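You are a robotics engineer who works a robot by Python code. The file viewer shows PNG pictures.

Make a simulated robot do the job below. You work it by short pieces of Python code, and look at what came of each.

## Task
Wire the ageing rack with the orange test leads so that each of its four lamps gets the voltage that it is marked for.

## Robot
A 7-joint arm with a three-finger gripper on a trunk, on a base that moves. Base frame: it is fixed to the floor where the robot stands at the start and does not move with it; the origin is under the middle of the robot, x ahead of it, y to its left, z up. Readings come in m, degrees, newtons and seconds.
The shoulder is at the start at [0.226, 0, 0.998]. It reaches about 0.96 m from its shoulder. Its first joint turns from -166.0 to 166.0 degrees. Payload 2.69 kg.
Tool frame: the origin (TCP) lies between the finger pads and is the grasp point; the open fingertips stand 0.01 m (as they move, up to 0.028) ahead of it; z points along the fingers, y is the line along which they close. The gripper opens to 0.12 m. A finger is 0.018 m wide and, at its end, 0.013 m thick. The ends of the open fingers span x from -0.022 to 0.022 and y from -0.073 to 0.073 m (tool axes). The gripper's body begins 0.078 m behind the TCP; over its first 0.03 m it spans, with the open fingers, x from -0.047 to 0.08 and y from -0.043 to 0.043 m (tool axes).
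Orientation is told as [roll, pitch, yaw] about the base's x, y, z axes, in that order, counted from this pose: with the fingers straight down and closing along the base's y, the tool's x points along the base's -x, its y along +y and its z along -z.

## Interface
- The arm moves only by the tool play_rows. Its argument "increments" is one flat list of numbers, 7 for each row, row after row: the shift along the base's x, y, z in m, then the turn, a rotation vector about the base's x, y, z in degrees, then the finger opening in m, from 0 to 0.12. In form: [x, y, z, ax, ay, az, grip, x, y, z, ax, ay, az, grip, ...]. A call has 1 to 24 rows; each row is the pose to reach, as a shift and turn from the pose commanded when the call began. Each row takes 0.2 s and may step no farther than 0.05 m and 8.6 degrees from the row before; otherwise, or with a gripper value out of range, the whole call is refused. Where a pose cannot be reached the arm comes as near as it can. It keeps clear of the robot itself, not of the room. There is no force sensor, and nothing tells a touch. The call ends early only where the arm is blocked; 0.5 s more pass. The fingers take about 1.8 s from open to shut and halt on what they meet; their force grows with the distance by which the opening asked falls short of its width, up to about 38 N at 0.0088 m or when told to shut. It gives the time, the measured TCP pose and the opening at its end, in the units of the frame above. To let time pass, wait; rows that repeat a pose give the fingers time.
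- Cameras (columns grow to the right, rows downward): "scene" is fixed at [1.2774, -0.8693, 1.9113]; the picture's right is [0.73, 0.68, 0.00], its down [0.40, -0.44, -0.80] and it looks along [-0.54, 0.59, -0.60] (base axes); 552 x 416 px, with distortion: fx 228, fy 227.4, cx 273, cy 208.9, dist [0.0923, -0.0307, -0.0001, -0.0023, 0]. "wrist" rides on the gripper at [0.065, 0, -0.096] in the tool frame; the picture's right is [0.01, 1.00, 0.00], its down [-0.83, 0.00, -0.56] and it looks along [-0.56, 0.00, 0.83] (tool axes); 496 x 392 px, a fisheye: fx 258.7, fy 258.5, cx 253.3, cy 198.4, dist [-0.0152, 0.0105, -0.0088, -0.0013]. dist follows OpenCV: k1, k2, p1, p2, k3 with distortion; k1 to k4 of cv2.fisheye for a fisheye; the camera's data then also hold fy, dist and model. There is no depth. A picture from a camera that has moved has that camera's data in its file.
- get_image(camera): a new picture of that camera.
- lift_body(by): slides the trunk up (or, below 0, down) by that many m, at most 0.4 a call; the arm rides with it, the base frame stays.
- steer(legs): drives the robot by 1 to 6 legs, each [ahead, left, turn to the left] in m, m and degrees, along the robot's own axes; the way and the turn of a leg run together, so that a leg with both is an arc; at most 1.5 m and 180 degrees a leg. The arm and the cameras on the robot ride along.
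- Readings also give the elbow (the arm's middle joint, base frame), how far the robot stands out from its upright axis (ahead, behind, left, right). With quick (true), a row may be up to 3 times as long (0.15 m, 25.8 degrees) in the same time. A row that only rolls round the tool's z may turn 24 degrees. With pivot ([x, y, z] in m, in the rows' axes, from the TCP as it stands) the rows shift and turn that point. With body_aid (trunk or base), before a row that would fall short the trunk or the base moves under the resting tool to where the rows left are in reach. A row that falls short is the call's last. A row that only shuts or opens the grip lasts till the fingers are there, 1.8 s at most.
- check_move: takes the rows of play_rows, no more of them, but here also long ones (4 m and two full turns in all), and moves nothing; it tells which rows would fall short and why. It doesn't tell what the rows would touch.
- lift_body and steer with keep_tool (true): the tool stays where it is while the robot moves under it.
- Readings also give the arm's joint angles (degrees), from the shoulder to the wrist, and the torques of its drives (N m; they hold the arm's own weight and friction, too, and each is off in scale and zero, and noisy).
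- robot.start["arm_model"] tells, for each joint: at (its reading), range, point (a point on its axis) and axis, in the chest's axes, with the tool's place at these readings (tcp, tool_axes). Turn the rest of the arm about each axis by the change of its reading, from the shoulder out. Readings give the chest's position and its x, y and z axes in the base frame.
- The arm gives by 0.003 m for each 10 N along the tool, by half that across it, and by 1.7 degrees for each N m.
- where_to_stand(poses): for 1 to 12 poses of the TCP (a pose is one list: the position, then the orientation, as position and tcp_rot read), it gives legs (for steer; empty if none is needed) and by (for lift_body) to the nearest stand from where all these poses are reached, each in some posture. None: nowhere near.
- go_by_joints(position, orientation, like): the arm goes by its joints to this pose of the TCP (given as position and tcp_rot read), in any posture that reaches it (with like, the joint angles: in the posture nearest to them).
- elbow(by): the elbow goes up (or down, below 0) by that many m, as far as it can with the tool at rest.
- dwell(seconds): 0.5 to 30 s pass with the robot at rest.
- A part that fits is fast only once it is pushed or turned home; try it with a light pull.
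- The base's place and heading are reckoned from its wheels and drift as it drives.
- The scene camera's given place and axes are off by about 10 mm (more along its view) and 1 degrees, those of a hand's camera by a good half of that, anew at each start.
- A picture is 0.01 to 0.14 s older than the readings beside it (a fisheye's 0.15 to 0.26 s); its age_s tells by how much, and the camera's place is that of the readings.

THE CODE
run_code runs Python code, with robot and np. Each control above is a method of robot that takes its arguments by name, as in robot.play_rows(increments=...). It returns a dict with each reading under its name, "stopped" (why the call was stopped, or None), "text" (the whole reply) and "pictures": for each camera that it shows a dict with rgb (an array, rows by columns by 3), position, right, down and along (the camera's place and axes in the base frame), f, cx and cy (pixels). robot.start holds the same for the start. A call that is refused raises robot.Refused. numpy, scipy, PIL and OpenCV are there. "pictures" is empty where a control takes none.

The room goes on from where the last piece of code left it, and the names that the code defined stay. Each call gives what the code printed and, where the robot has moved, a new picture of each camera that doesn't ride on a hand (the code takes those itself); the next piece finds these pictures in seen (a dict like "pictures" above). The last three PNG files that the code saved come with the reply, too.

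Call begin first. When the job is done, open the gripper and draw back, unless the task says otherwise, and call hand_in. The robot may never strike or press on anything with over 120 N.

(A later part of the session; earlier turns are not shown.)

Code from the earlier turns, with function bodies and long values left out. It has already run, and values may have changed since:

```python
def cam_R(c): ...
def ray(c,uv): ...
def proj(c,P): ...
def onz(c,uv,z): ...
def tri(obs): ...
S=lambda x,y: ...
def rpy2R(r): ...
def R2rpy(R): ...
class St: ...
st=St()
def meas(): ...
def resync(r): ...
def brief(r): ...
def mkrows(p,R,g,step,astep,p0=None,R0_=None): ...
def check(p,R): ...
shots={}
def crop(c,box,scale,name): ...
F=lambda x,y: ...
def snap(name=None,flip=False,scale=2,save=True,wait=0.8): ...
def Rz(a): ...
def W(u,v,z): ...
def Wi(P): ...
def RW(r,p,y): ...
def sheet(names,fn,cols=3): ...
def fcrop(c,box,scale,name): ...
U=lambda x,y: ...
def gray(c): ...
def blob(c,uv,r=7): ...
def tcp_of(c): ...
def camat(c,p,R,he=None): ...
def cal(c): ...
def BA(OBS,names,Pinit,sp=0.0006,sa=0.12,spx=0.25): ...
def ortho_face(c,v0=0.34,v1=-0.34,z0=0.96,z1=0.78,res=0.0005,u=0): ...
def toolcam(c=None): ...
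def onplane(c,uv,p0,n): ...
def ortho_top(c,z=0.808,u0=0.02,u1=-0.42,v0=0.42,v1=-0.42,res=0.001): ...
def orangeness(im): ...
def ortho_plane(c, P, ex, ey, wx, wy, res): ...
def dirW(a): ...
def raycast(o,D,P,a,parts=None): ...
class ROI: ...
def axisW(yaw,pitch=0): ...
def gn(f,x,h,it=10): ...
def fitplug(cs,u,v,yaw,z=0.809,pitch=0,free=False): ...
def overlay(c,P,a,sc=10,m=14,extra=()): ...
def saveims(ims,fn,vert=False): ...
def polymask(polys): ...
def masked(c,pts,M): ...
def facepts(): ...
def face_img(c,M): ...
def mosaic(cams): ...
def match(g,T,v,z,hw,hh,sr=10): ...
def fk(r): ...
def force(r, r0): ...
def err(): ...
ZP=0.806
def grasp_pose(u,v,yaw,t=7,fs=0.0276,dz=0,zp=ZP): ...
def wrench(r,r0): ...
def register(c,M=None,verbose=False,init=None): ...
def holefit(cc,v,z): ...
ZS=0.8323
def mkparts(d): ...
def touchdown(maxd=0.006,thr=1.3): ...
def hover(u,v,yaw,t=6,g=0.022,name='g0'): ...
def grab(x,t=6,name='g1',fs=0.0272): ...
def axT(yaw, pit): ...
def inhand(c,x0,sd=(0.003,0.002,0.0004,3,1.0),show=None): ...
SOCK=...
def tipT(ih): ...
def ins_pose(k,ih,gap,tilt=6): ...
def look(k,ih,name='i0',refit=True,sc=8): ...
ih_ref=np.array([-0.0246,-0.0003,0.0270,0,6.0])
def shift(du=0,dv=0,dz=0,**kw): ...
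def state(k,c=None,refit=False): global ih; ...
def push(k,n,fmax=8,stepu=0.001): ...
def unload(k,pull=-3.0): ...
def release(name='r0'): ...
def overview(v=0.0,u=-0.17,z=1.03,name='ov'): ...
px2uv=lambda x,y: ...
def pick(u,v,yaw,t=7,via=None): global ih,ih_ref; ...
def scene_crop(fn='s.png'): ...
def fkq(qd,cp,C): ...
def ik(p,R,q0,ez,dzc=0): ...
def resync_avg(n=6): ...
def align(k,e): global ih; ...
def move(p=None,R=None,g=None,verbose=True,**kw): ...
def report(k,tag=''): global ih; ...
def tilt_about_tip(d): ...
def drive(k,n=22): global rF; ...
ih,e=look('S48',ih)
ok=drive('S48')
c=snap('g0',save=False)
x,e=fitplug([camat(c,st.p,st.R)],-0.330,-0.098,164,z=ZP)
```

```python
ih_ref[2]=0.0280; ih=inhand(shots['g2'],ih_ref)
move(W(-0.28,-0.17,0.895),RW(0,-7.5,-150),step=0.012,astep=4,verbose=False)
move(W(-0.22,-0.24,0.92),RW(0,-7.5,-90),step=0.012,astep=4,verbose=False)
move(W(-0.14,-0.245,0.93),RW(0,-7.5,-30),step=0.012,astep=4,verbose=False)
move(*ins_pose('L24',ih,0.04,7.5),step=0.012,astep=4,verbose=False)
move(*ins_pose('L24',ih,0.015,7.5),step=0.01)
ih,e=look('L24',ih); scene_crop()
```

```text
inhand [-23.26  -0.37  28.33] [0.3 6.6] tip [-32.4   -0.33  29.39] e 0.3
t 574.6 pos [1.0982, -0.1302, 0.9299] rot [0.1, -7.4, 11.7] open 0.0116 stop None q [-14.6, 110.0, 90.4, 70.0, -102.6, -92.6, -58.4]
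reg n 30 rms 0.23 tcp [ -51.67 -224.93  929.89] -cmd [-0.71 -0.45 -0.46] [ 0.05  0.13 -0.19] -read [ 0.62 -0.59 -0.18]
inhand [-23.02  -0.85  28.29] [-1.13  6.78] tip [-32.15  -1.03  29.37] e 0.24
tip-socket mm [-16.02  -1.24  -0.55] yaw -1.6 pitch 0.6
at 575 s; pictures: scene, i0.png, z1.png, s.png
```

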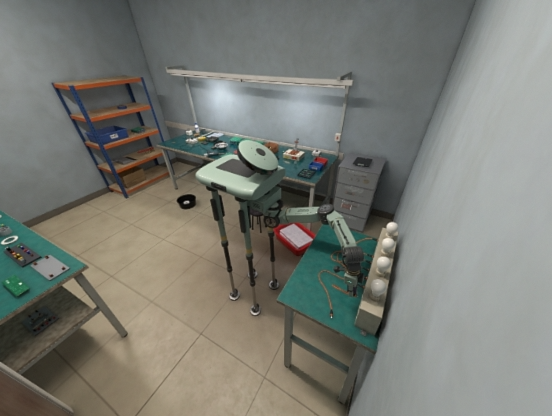

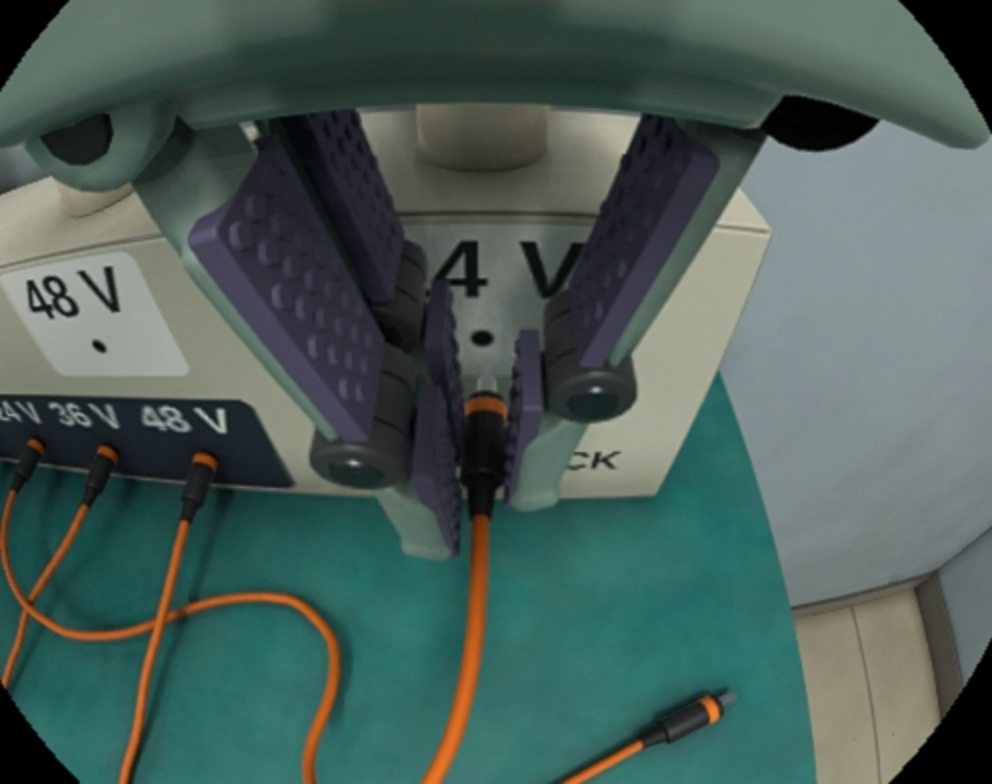

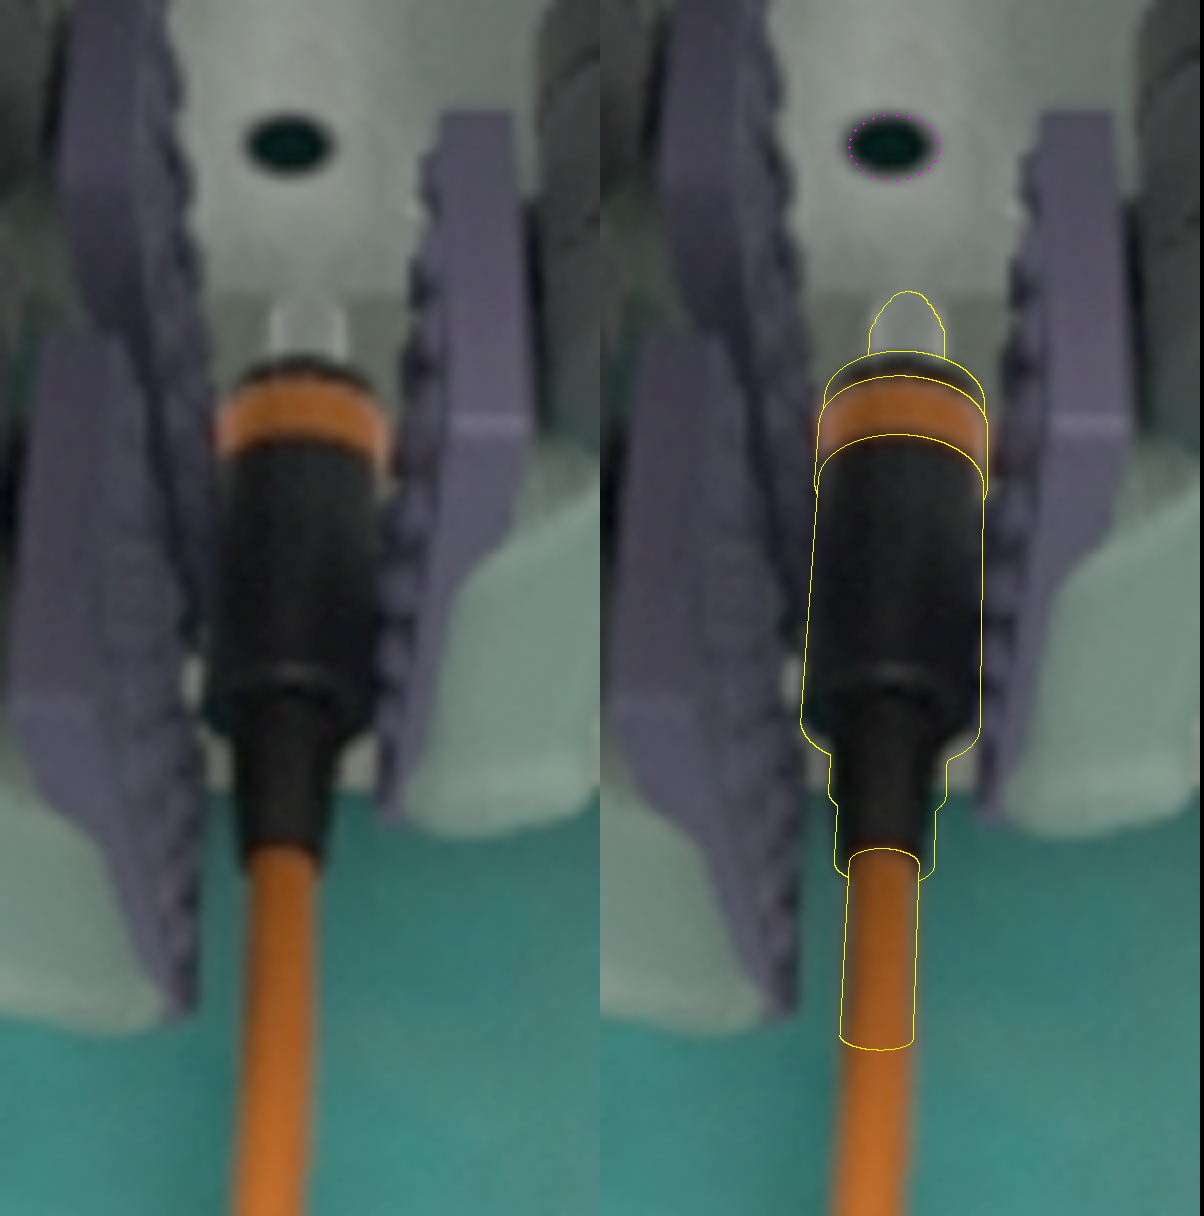

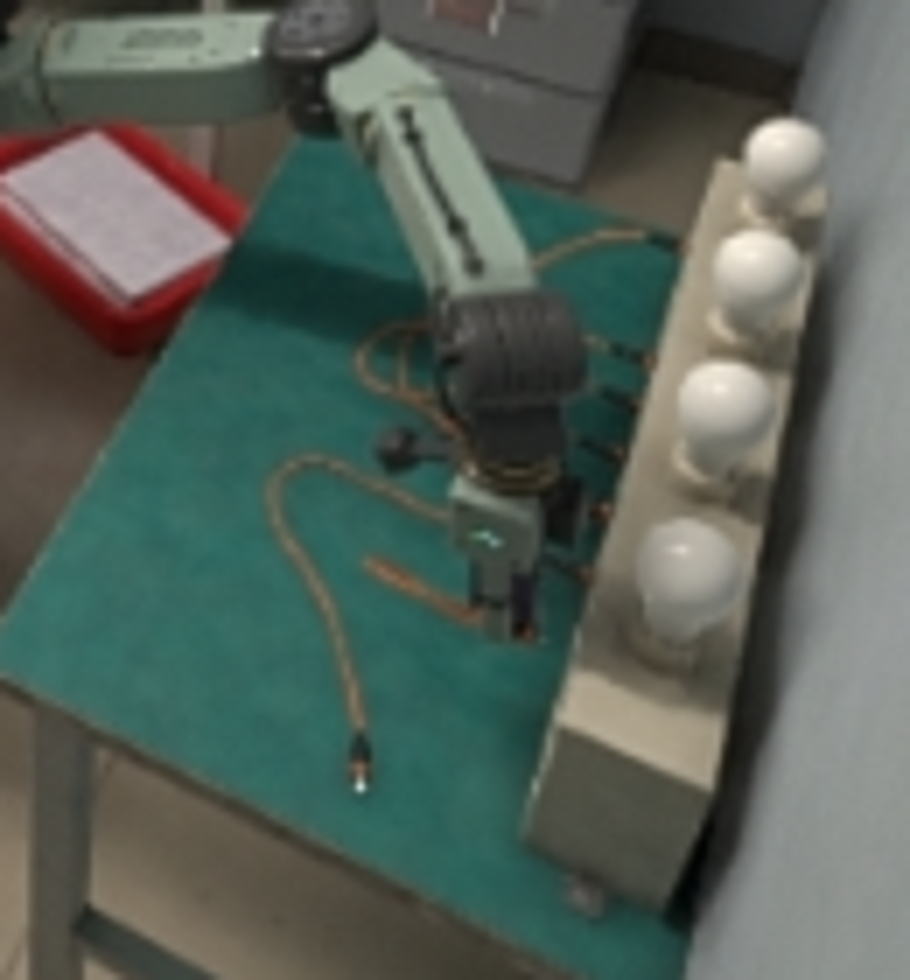

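```python
tip=st.p+st.R@tipT(ih); R=Rz(1.3)@st.R; move(tip-R@tipT(ih),R,verbose=False)
e=align('L24',e); ok=drive('L24'); print(ok)
_,e=look('L24',ih)
```

```text
reg n 24 rms 0.19 tcp [ -37.86 -223.79  931.51] -cmd [0.09 0.27 0.61] [ 0.01  0.17 -0.06] -read [ 0.03  0.11 -0.26]
inhand [-22.86  -0.84  28.07] [-1.03  6.82] tip [-31.99  -1.    29.17] e 0.23
tip-socket mm [-2.4   0.8   1.23] yaw -0.1 pitch 0.5
reg n 24 rms 0.2 tcp [ -37.34 -224.9   930.53] -cmd [ 0.71 -0.29  0.49] [ 0.03  0.17 -0.04] -read [-0.45  0.53  0.28]
inhand [-22.92  -0.82  28.21] [-1.    7.02] tip [-32.05  -0.98  29.34] e 0.22
tip-socket mm [-1.8  -0.27  0.09] yaw -0.0 pitch 0.3
0 tip [-1.79 -0.28  0.13] F [-0.1  0.1  0.1] dpitch 0.0 z 930.6
1 tip [-0.43 -0.64  0.06] F [-0.3  0.3  0.5] dpitch 0.02 z 930.5
2 tip [0.51 0.37 0.02] F [ 0.3 -1.1  0.4] dpitch -0.01 z 930.5
3 tip [1.54 0.28 0.04] F [ 2.3 -2.3  0.8] dpitch 0.1 z 930.5
4 tip [2.03 0.35 0.16] F [ 2.8 -2.3  0.5] dpitch 0.19 z 930.7
5 tip [2.63 0.28 0.06] F [ 3.9 -2.4  0.5] dpitch 0.23 z 930.6
6 tip [2.62 0.27 0.09] F [ 3.6 -2.   0.7] dpitch 0.22 z 930.7
7 tip [3.72 0.28 0.06] F [ 5.4 -2.8  0.8] dpitch 0.33 z 930.7
8 tip [4.44 0.35 0.05] F [ 7.4 -3.4  0.8] dpitch 0.44 z 930.8
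9 tip [5.   0.31 0.1 ] F [ 8.9 -3.2  0.8] dpitch 0.59 z 930.9
10 tip [5.34 0.45 0.07] F [ 9.9 -3.3  1.1] dpitch 0.65 z 930.9
11 tip [5.49 0.44 0.09] F [10.4 -3.5  1.3] dpitch 0.67 z 930.9
12 tip [7.81 0.28 0.09] F [ 8.5 -3.7  1.4] dpitch 0.56 z 930.9
13 tip [8.97 0.2  0.05] F [ 8.4 -3.2  1.3] dpitch 0.54 z 930.8
14 tip [9.58 0.27 0.06] F [ 9.4 -3.6  1.3] dpitch 0.6 z 930.9
15 tip [ 9.66  0.28 -0.  ] F [12.9 -4.3  1.9] dpitch 0.75 z 930.9
16 tip [9.65 0.27 0.04] F [15.5 -6.1  1.7] dpitch 0.91 z 931.0
17 tip [9.59 0.24 0.05] F [17.9 -6.2  2.2] dpitch 1.05 z 931.1
True
reg n 25 rms 0.22 tcp [ -25.5  -224.59  931.11] -cmd [-5.45  0.02  1.07] [0.29 1.2  0.04] -read [-0.49  1.18  0.26]
inhand [-22.48  -0.69  28.12] [-0.49  8.26] tip [-31.58  -0.76  29.45] e 0.22
tip-socket mm [ 9.14  0.42 -0.13] yaw 0.6 pitch -2.0
at 597 s; pictures: scene, i0.png, z1.png
```

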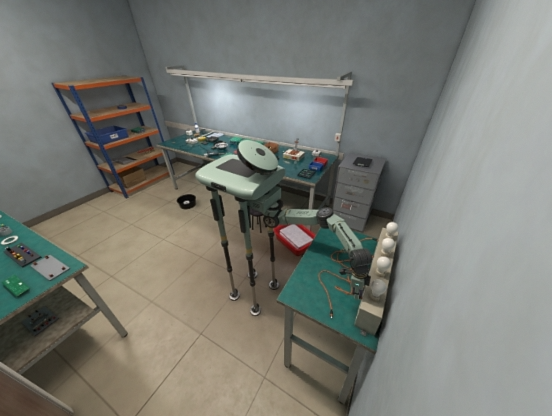

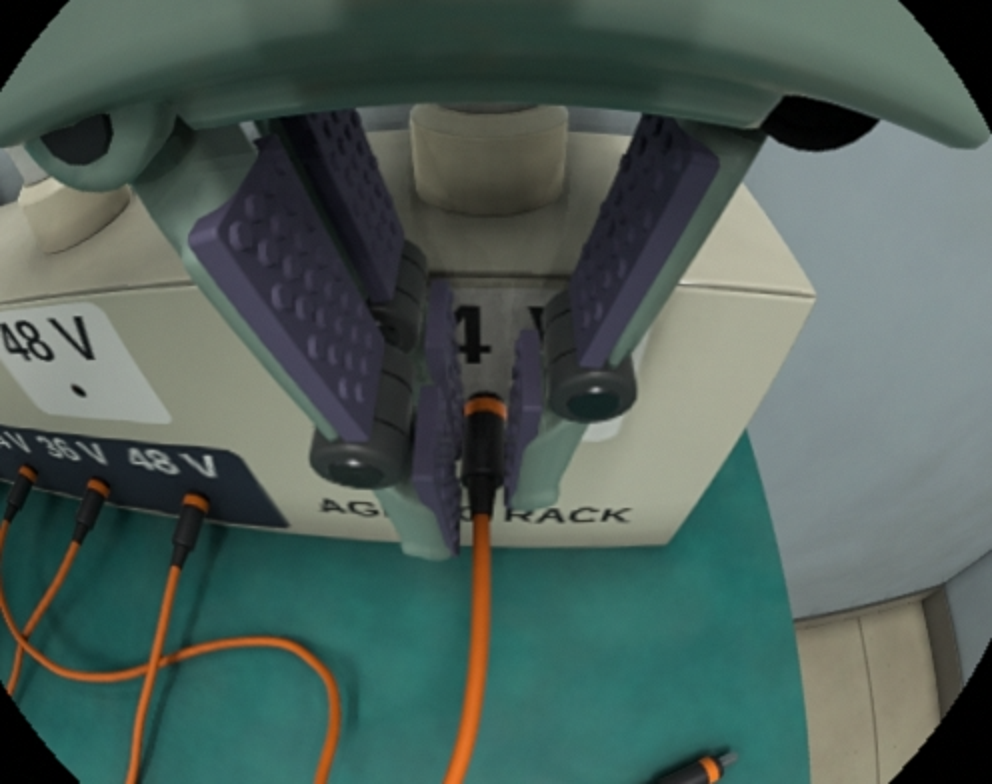

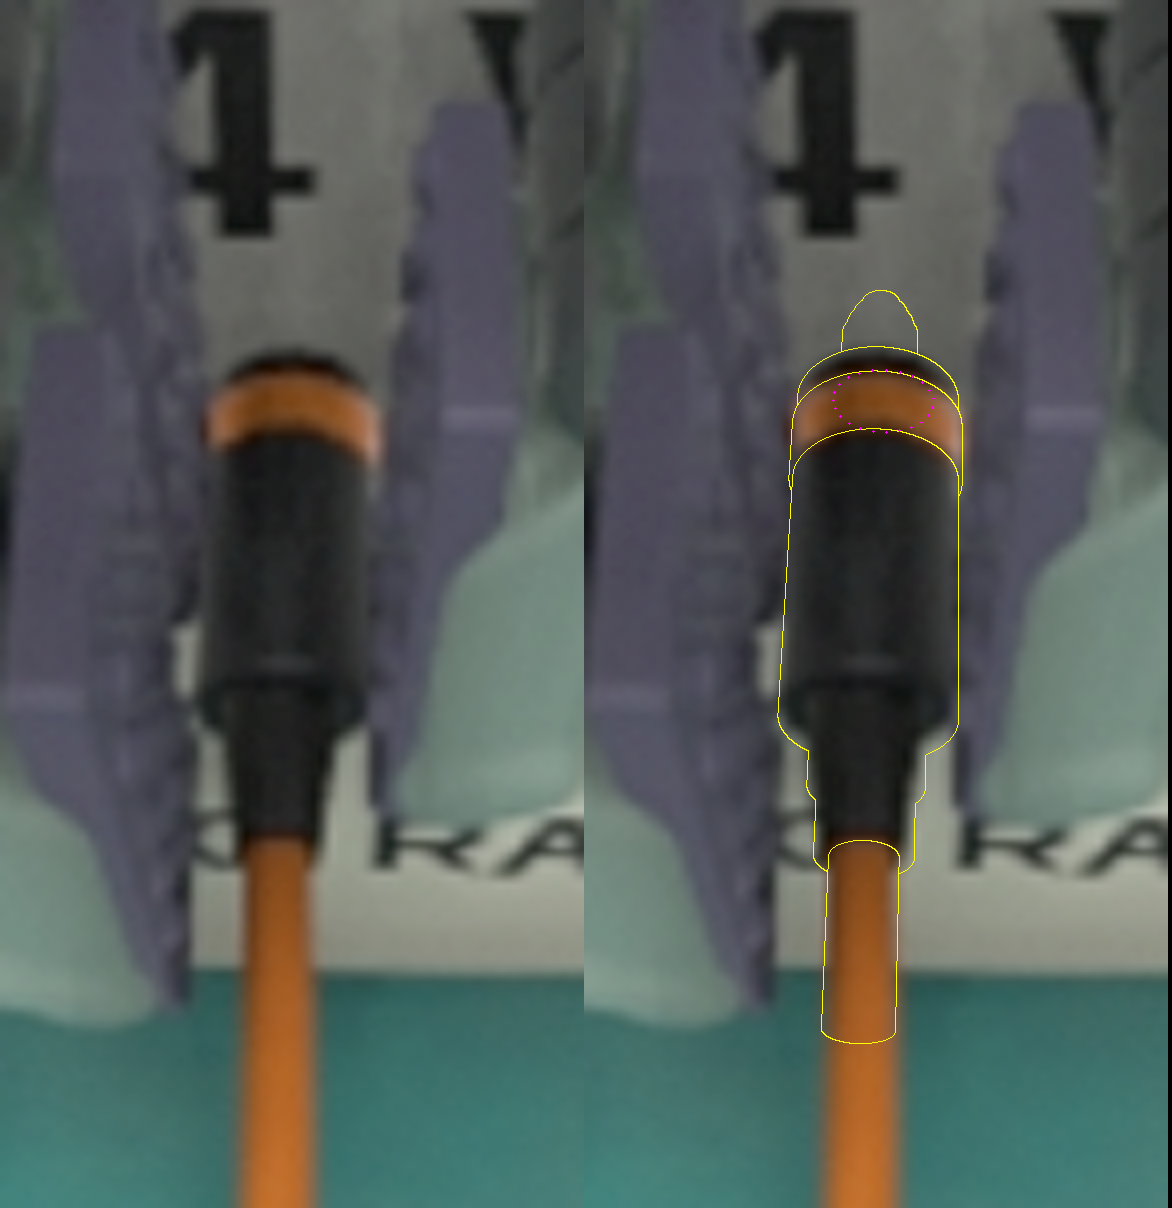

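```python
unload('L24',pull=-2.0); c=release(); c=overview(v=-0.2,u=-0.18)
```

```text
back 0 tip [9.6  0.2  0.03] F [18.  -6.3  2.1]
back 1 tip [9.59 0.22 0.03] F [11.5 -4.5  1.9]
back 2 tip [9.59 0.22 0.03] F [11.2 -4.3  1.9]
back 3 tip [9.65 0.23 0.08] F [ 6.7 -2.4  1.5]
back 4 tip [9.65 0.22 0.06] F [ 6.7 -2.3  1.5]
back 5 tip [9.67 0.2  0.02] F [ 4.5 -2.2  1.2]
back 6 tip [9.67 0.28 0.11] F [ 0.2 -0.3  1.1]
back 7 tip [9.67 0.29 0.12] F [ 0.  -0.1  1. ]
back 8 tip [9.63 0.21 0.13] F [-3.  -0.1  0.7]
rest tip [9.6  0.22 0.11] F [ 3.3 -2.2  0.9]
at 613 s; pictures: scene, r0.png, ov.png, top.png
```

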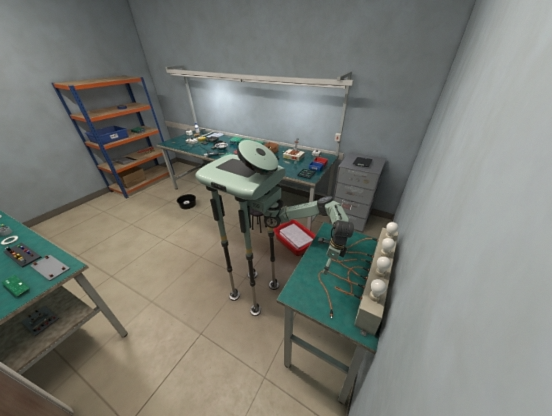

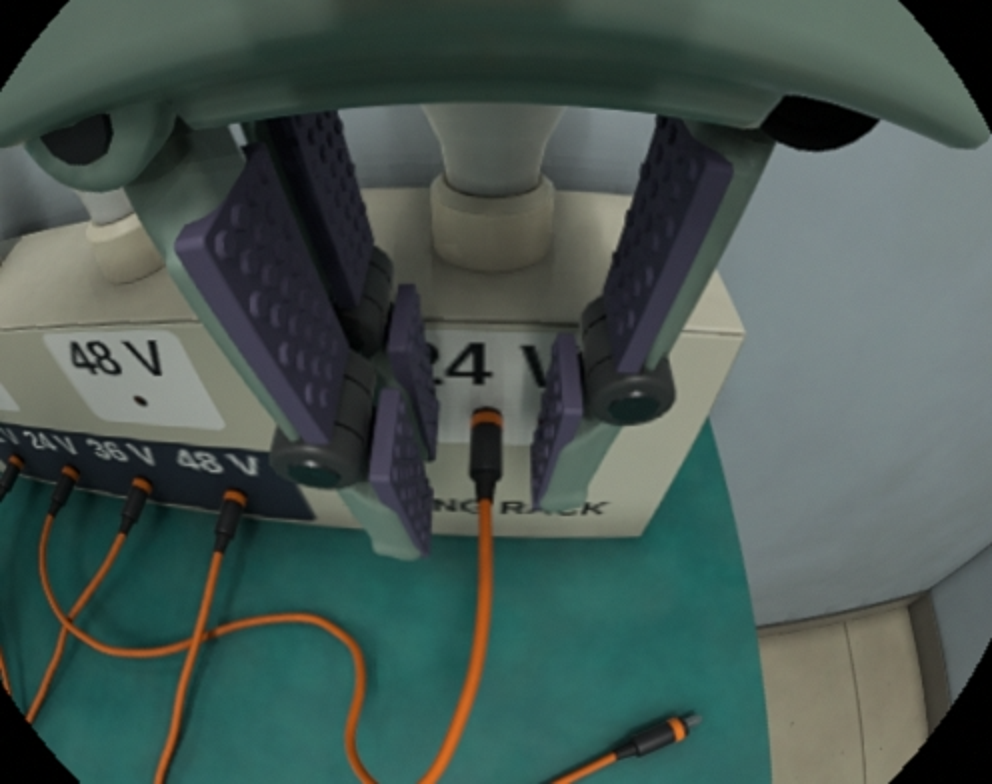

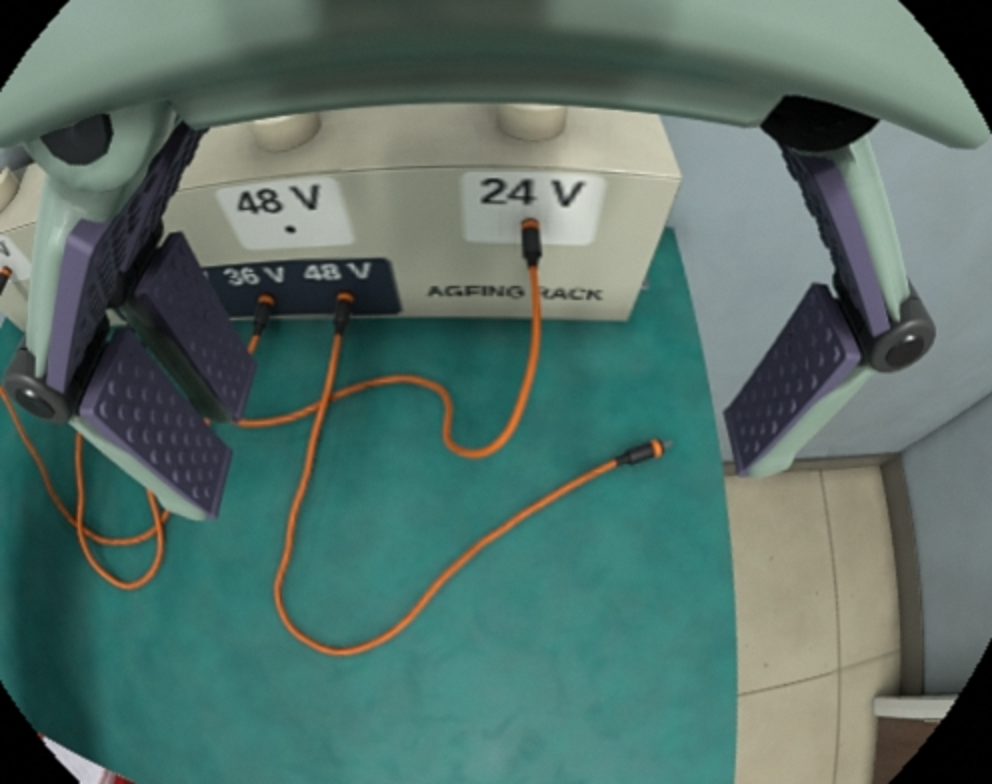

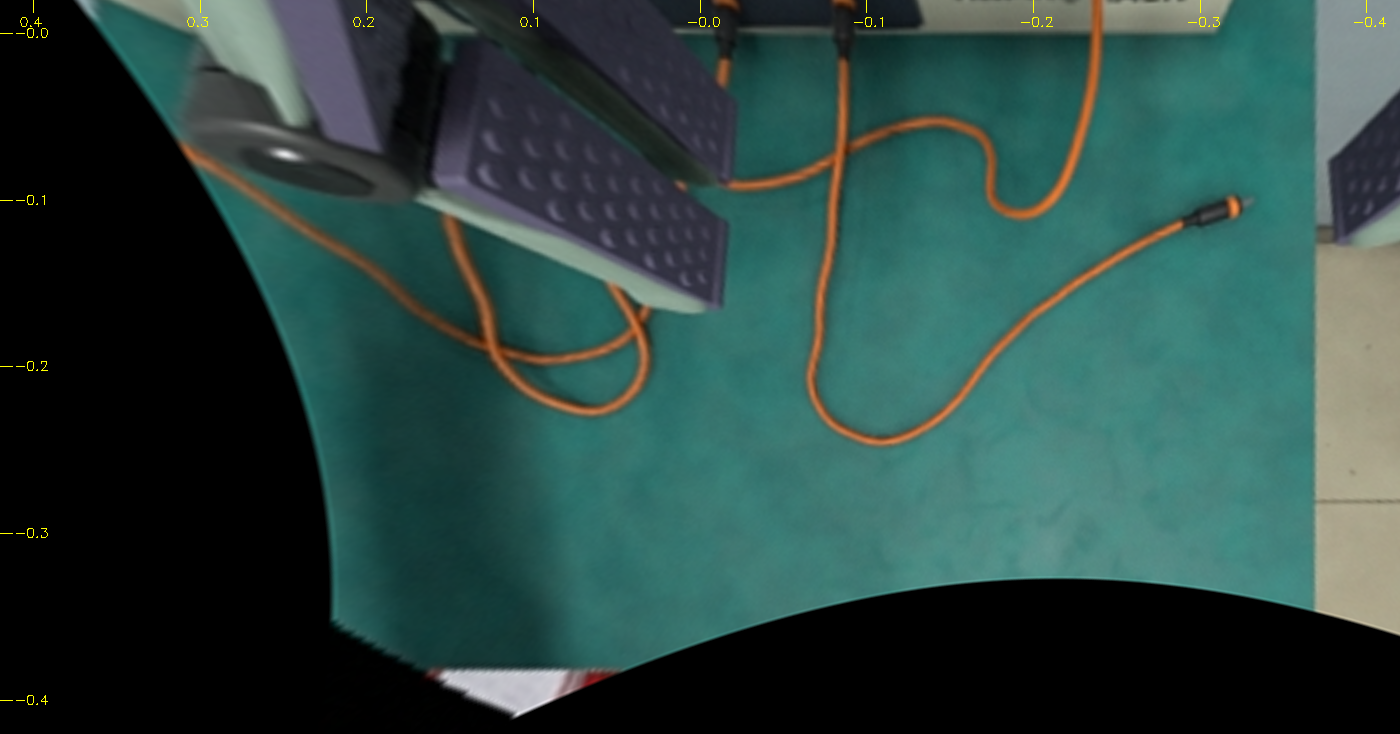

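```python
x,e=fitplug([cal(shots['ov'])],*px2uv(1238,206),-74,z=ZP); print(x,e)
move(W(-0.13,-0.295,0.95),RW(0,-7.5,x[2]),g=0.022)
pick(*x[:3],t=7.5)
```

```text
[ -0.1035  -0.3218 -71.0557   0.806    0.    ] 10.429211
t 616.5 pos [1.0373, -0.2155, 0.9515] rot [0.1, -7.5, -59.0] open 0.0219 stop None q [-11.7, 103.1, 76.1, 77.3, -99.9, -98.7, -0.5]
plug [ -0.1059  -0.3192 -71.2435   0.806    0.    ] 13.733184
touch after 0.0035 [-0.5  0.7 -1.6] z 0.829940587485934
opening 0.0119
ref [-0.0238 -0.0004  0.0275  0.      7.5   ]
inhand [-25.04  -0.91  27.88] [-1.12  7.04] tip [-34.16  -1.09  29.01] e 0.28
0.0119
inhand [-25.09  -0.87  27.96] [-0.53  6.94] tip [-34.22  -0.95  29.07] e 0.29
at 630 s; pictures: scene, g1.png, g2.png, z1.png
```

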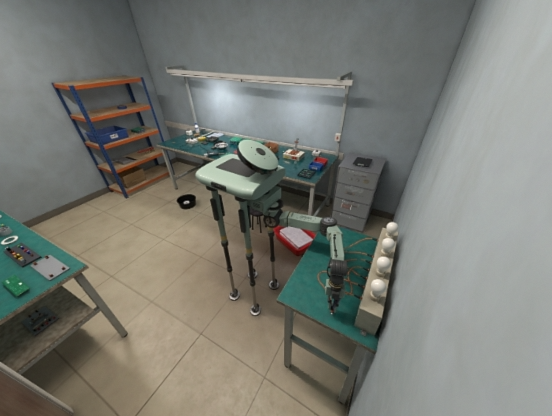

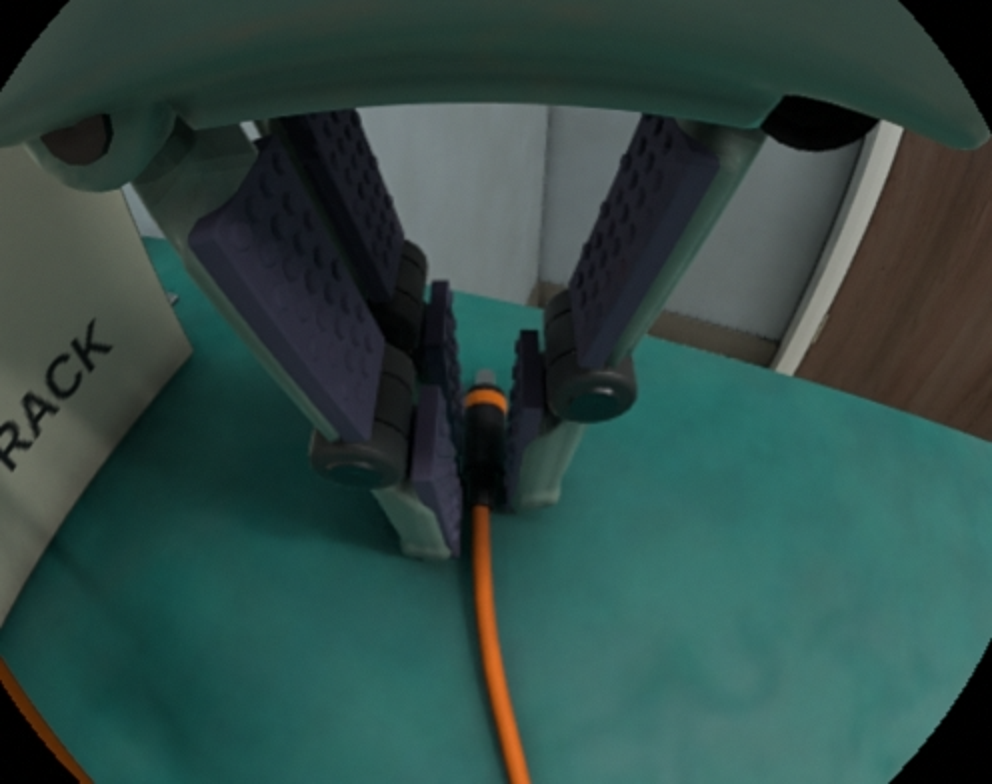

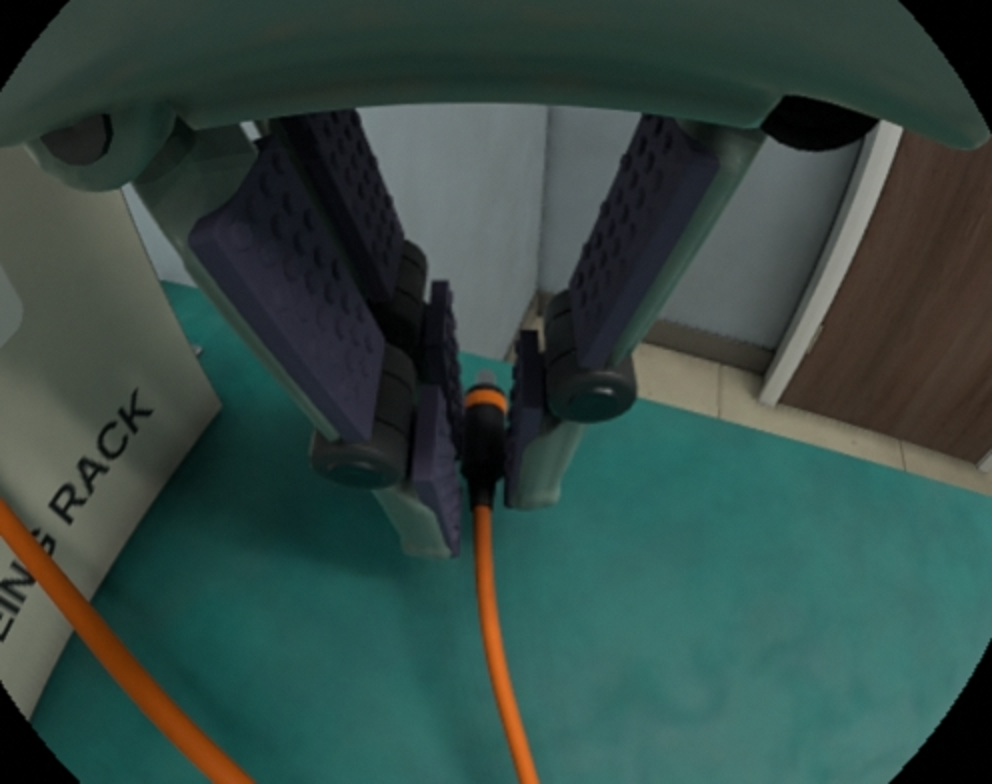

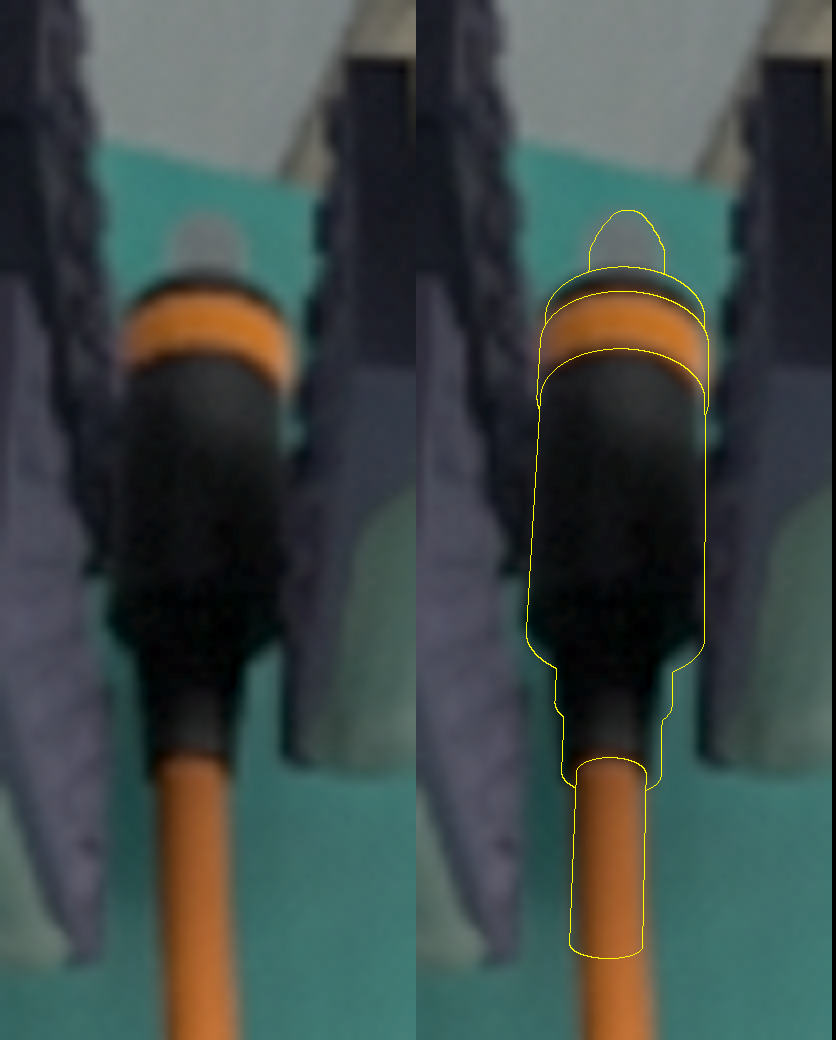

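```python
ih_ref[2]=0.0280; ih=inhand(shots['g2'],ih_ref)
move(W(-0.14,-0.285,0.92),RW(0,-7.5,-65),step=0.012,astep=4,verbose=False)
move(W(-0.16,-0.21,0.945),RW(0,-7.5,-40),step=0.012,astep=4,verbose=False)
move(W(-0.13,-0.11,0.94),RW(0,-7.5,-10),step=0.012,astep=4,verbose=False)
move(*ins_pose('L48',ih,0.04,7.5),step=0.012,astep=4,verbose=False)
move(*ins_pose('L48',ih,0.015,7.5),step=0.01)
ih,e=look('L48',ih); scene_crop()
```

```text
inhand [-25.37  -0.84  28.33] [-0.51  6.57] tip [-34.51  -0.93  29.38] e 0.28
t 638.4 pos [1.0664, 0.0155, 0.93] rot [0.3, -7.5, 12.4] open 0.0119 stop None q [-35.3, 103.9, 79.2, 83.5, -96.5, -97.8, -53.1]
reg n 49 rms 0.11 tcp [-53.07 -74.55 930.14] -cmd [-0.01 -0.14  0.08] [ 0.23 -0.15 -0.28] -read [-0.59  0.26 -0.59]
inhand [-25.32  -0.61  28.11] [-0.57  6.27] tip [-34.46  -0.7   29.12] e 0.24
tip-socket mm [-15.04  -0.01   0.43] yaw -0.3 pitch 1.4
at 639 s; pictures: scene, i0.png, z1.png, s.png
```

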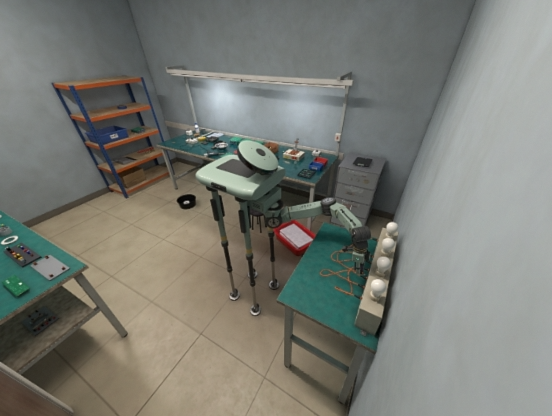

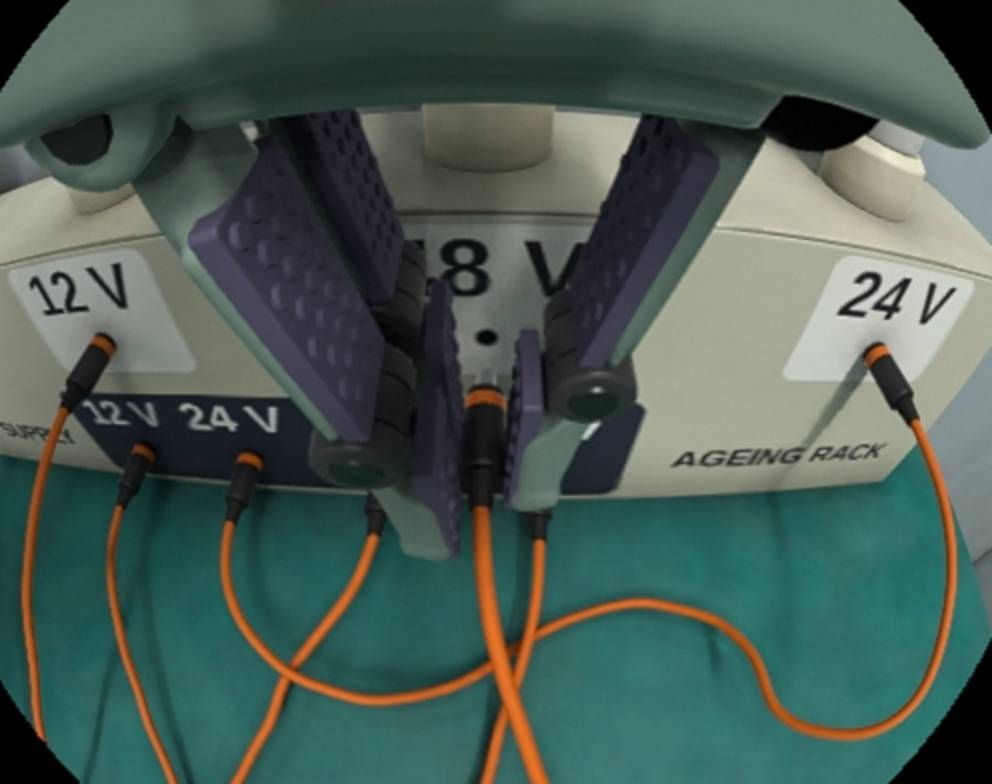

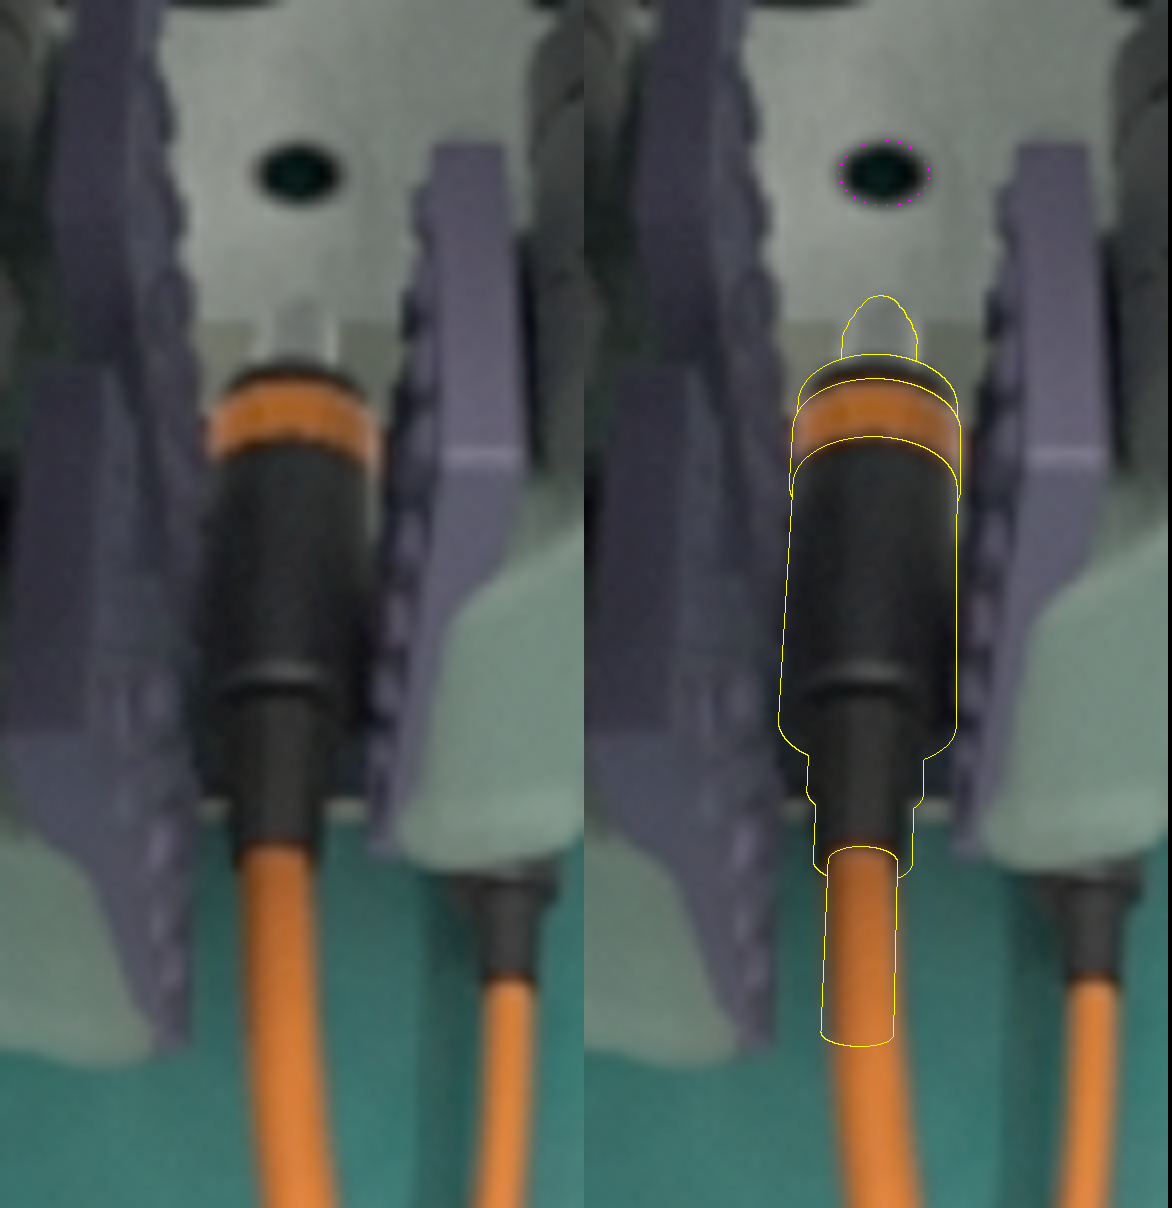

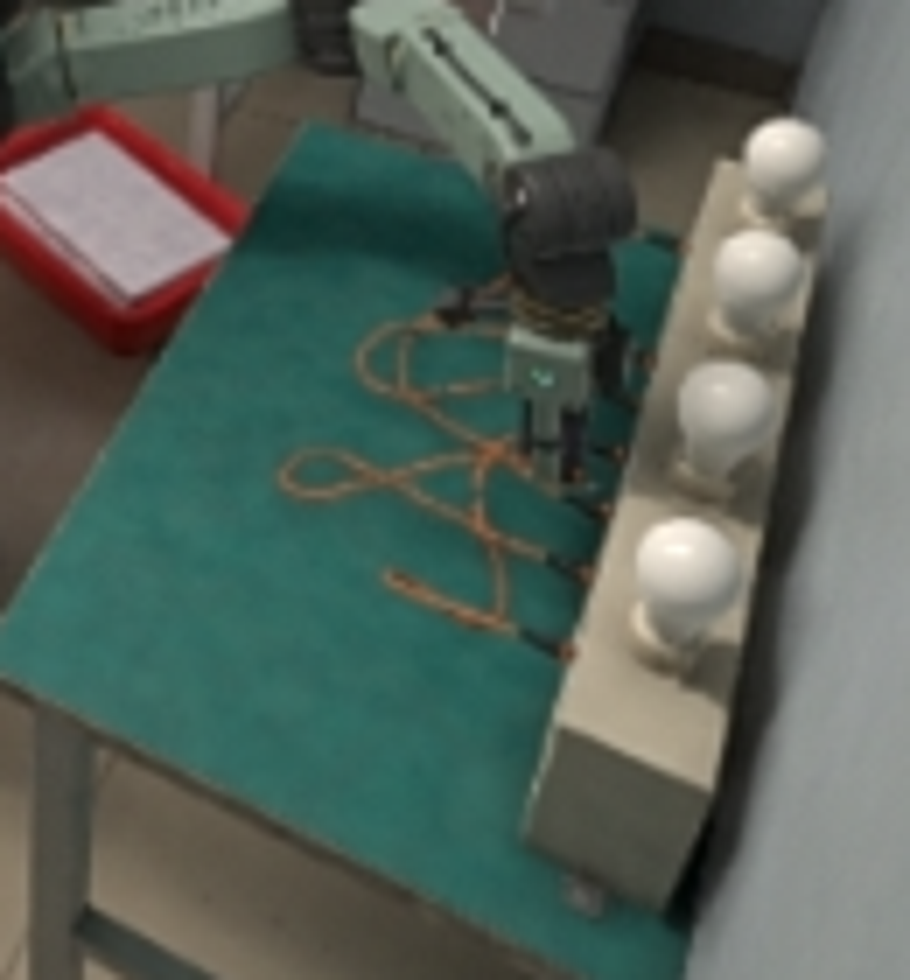

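```python
e=align('L48',e); ok=drive('L48'); print(ok)
_,e=look('L48',ih)
```

```text
reg n 45 rms 0.13 tcp [-40.06 -74.98 929.98] -cmd [ 0.96 -0.58  0.35] [ 0.22 -0.14 -0.29] -read [ 0.11 -0.1  -0.29]
inhand [-25.21  -0.62  28.09] [-0.5   6.61] tip [-34.35  -0.7   29.15] e 0.21
tip-socket mm [-2.14 -0.44  0.22] yaw -0.3 pitch 1.0
reg n 45 rms 0.13 tcp [-40.05 -74.92 930.02] -cmd [ 1.33 -0.83  0.54] [ 0.22 -0.14 -0.29] -read [ 0.11 -0.09 -0.25]
inhand [-25.14  -0.61  27.97] [-0.43  6.59] tip [-34.28  -0.68  29.03] e 0.21
tip-socket mm [-2.21 -0.37  0.37] yaw -0.2 pitch 1.1
0 tip [-1.85  0.95  0.19] F [-0.3 -0.1  0. ] dpitch 0.0 z 929.9
1 tip [-0.5   0.58  0.08] F [ 0.  -0.2 -0.2] dpitch 0.0 z 929.7
2 tip [-0.5   0.57  0.12] F [-0.2 -0.1 -0.2] dpitch 0.0 z 929.8
3 tip [0.74 0.34 0.01] F [ 0.6 -0.4  0.1] dpitch 0.04 z 929.7
4 tip [ 1.23  0.38 -0.02] F [1.3 0.8 0.1] dpitch 0.06 z 929.7
5 tip [ 2.01  0.31 -0.01] F [ 2.2 -0.   0.3] dpitch 0.13 z 929.7
6 tip [ 2.54  0.37 -0.01] F [ 2.9 -0.5  0.1] dpitch 0.18 z 929.8
7 tip [2.98 0.35 0.03] F [ 4.2 -0.7  0.3] dpitch 0.22 z 929.8
8 tip [3.71 0.37 0.  ] F [ 4.3 -0.2  0.4] dpitch 0.3 z 929.9
9 tip [4.07 0.36 0.01] F [ 5.7 -0.2  0.7] dpitch 0.4 z 929.9
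10 tip [ 4.62  0.26 -0.01] F [ 7.6 -0.7  0.5] dpitch 0.5 z 930.0
11 tip [ 5.33  0.36 -0.01] F [ 9.8 -1.3  0.8] dpitch 0.61 z 930.1
12 tip [5.71 0.21 0.  ] F [10.9 -1.7  0.9] dpitch 0.7 z 930.1
13 tip [ 8.29  0.25 -0.06] F [ 8.2 -2.1  0.9] dpitch 0.56 z 930.0
14 tip [ 9.36  0.22 -0.09] F [ 8.1 -1.8  1. ] dpitch 0.55 z 929.9
15 tip [ 9.63  0.25 -0.11] F [10.8 -2.1  1. ] dpitch 0.66 z 930.0
16 tip [ 9.63  0.18 -0.1 ] F [14.4 -1.9  1.2] dpitch 0.81 z 930.1
17 tip [ 9.65  0.19 -0.15] F [19.1 -2.9  1.8] dpitch 1.09 z 930.2
True
reg n 40 rms 0.18 tcp [-27.71 -74.58 930.22] -cmd [-4.04 -0.74  0.99] [0.01 0.97 0.12] -read [-0.43  0.18 -0.32]
inhand [-25.24  -0.69  28.37] [-0.8   7.22] tip [-34.36  -0.82  29.53] e 0.2
tip-socket mm [ 9.79  0.03 -0.65] yaw -0.2 pitch -0.7
at 662 s; pictures: scene, i0.png, z1.png
```

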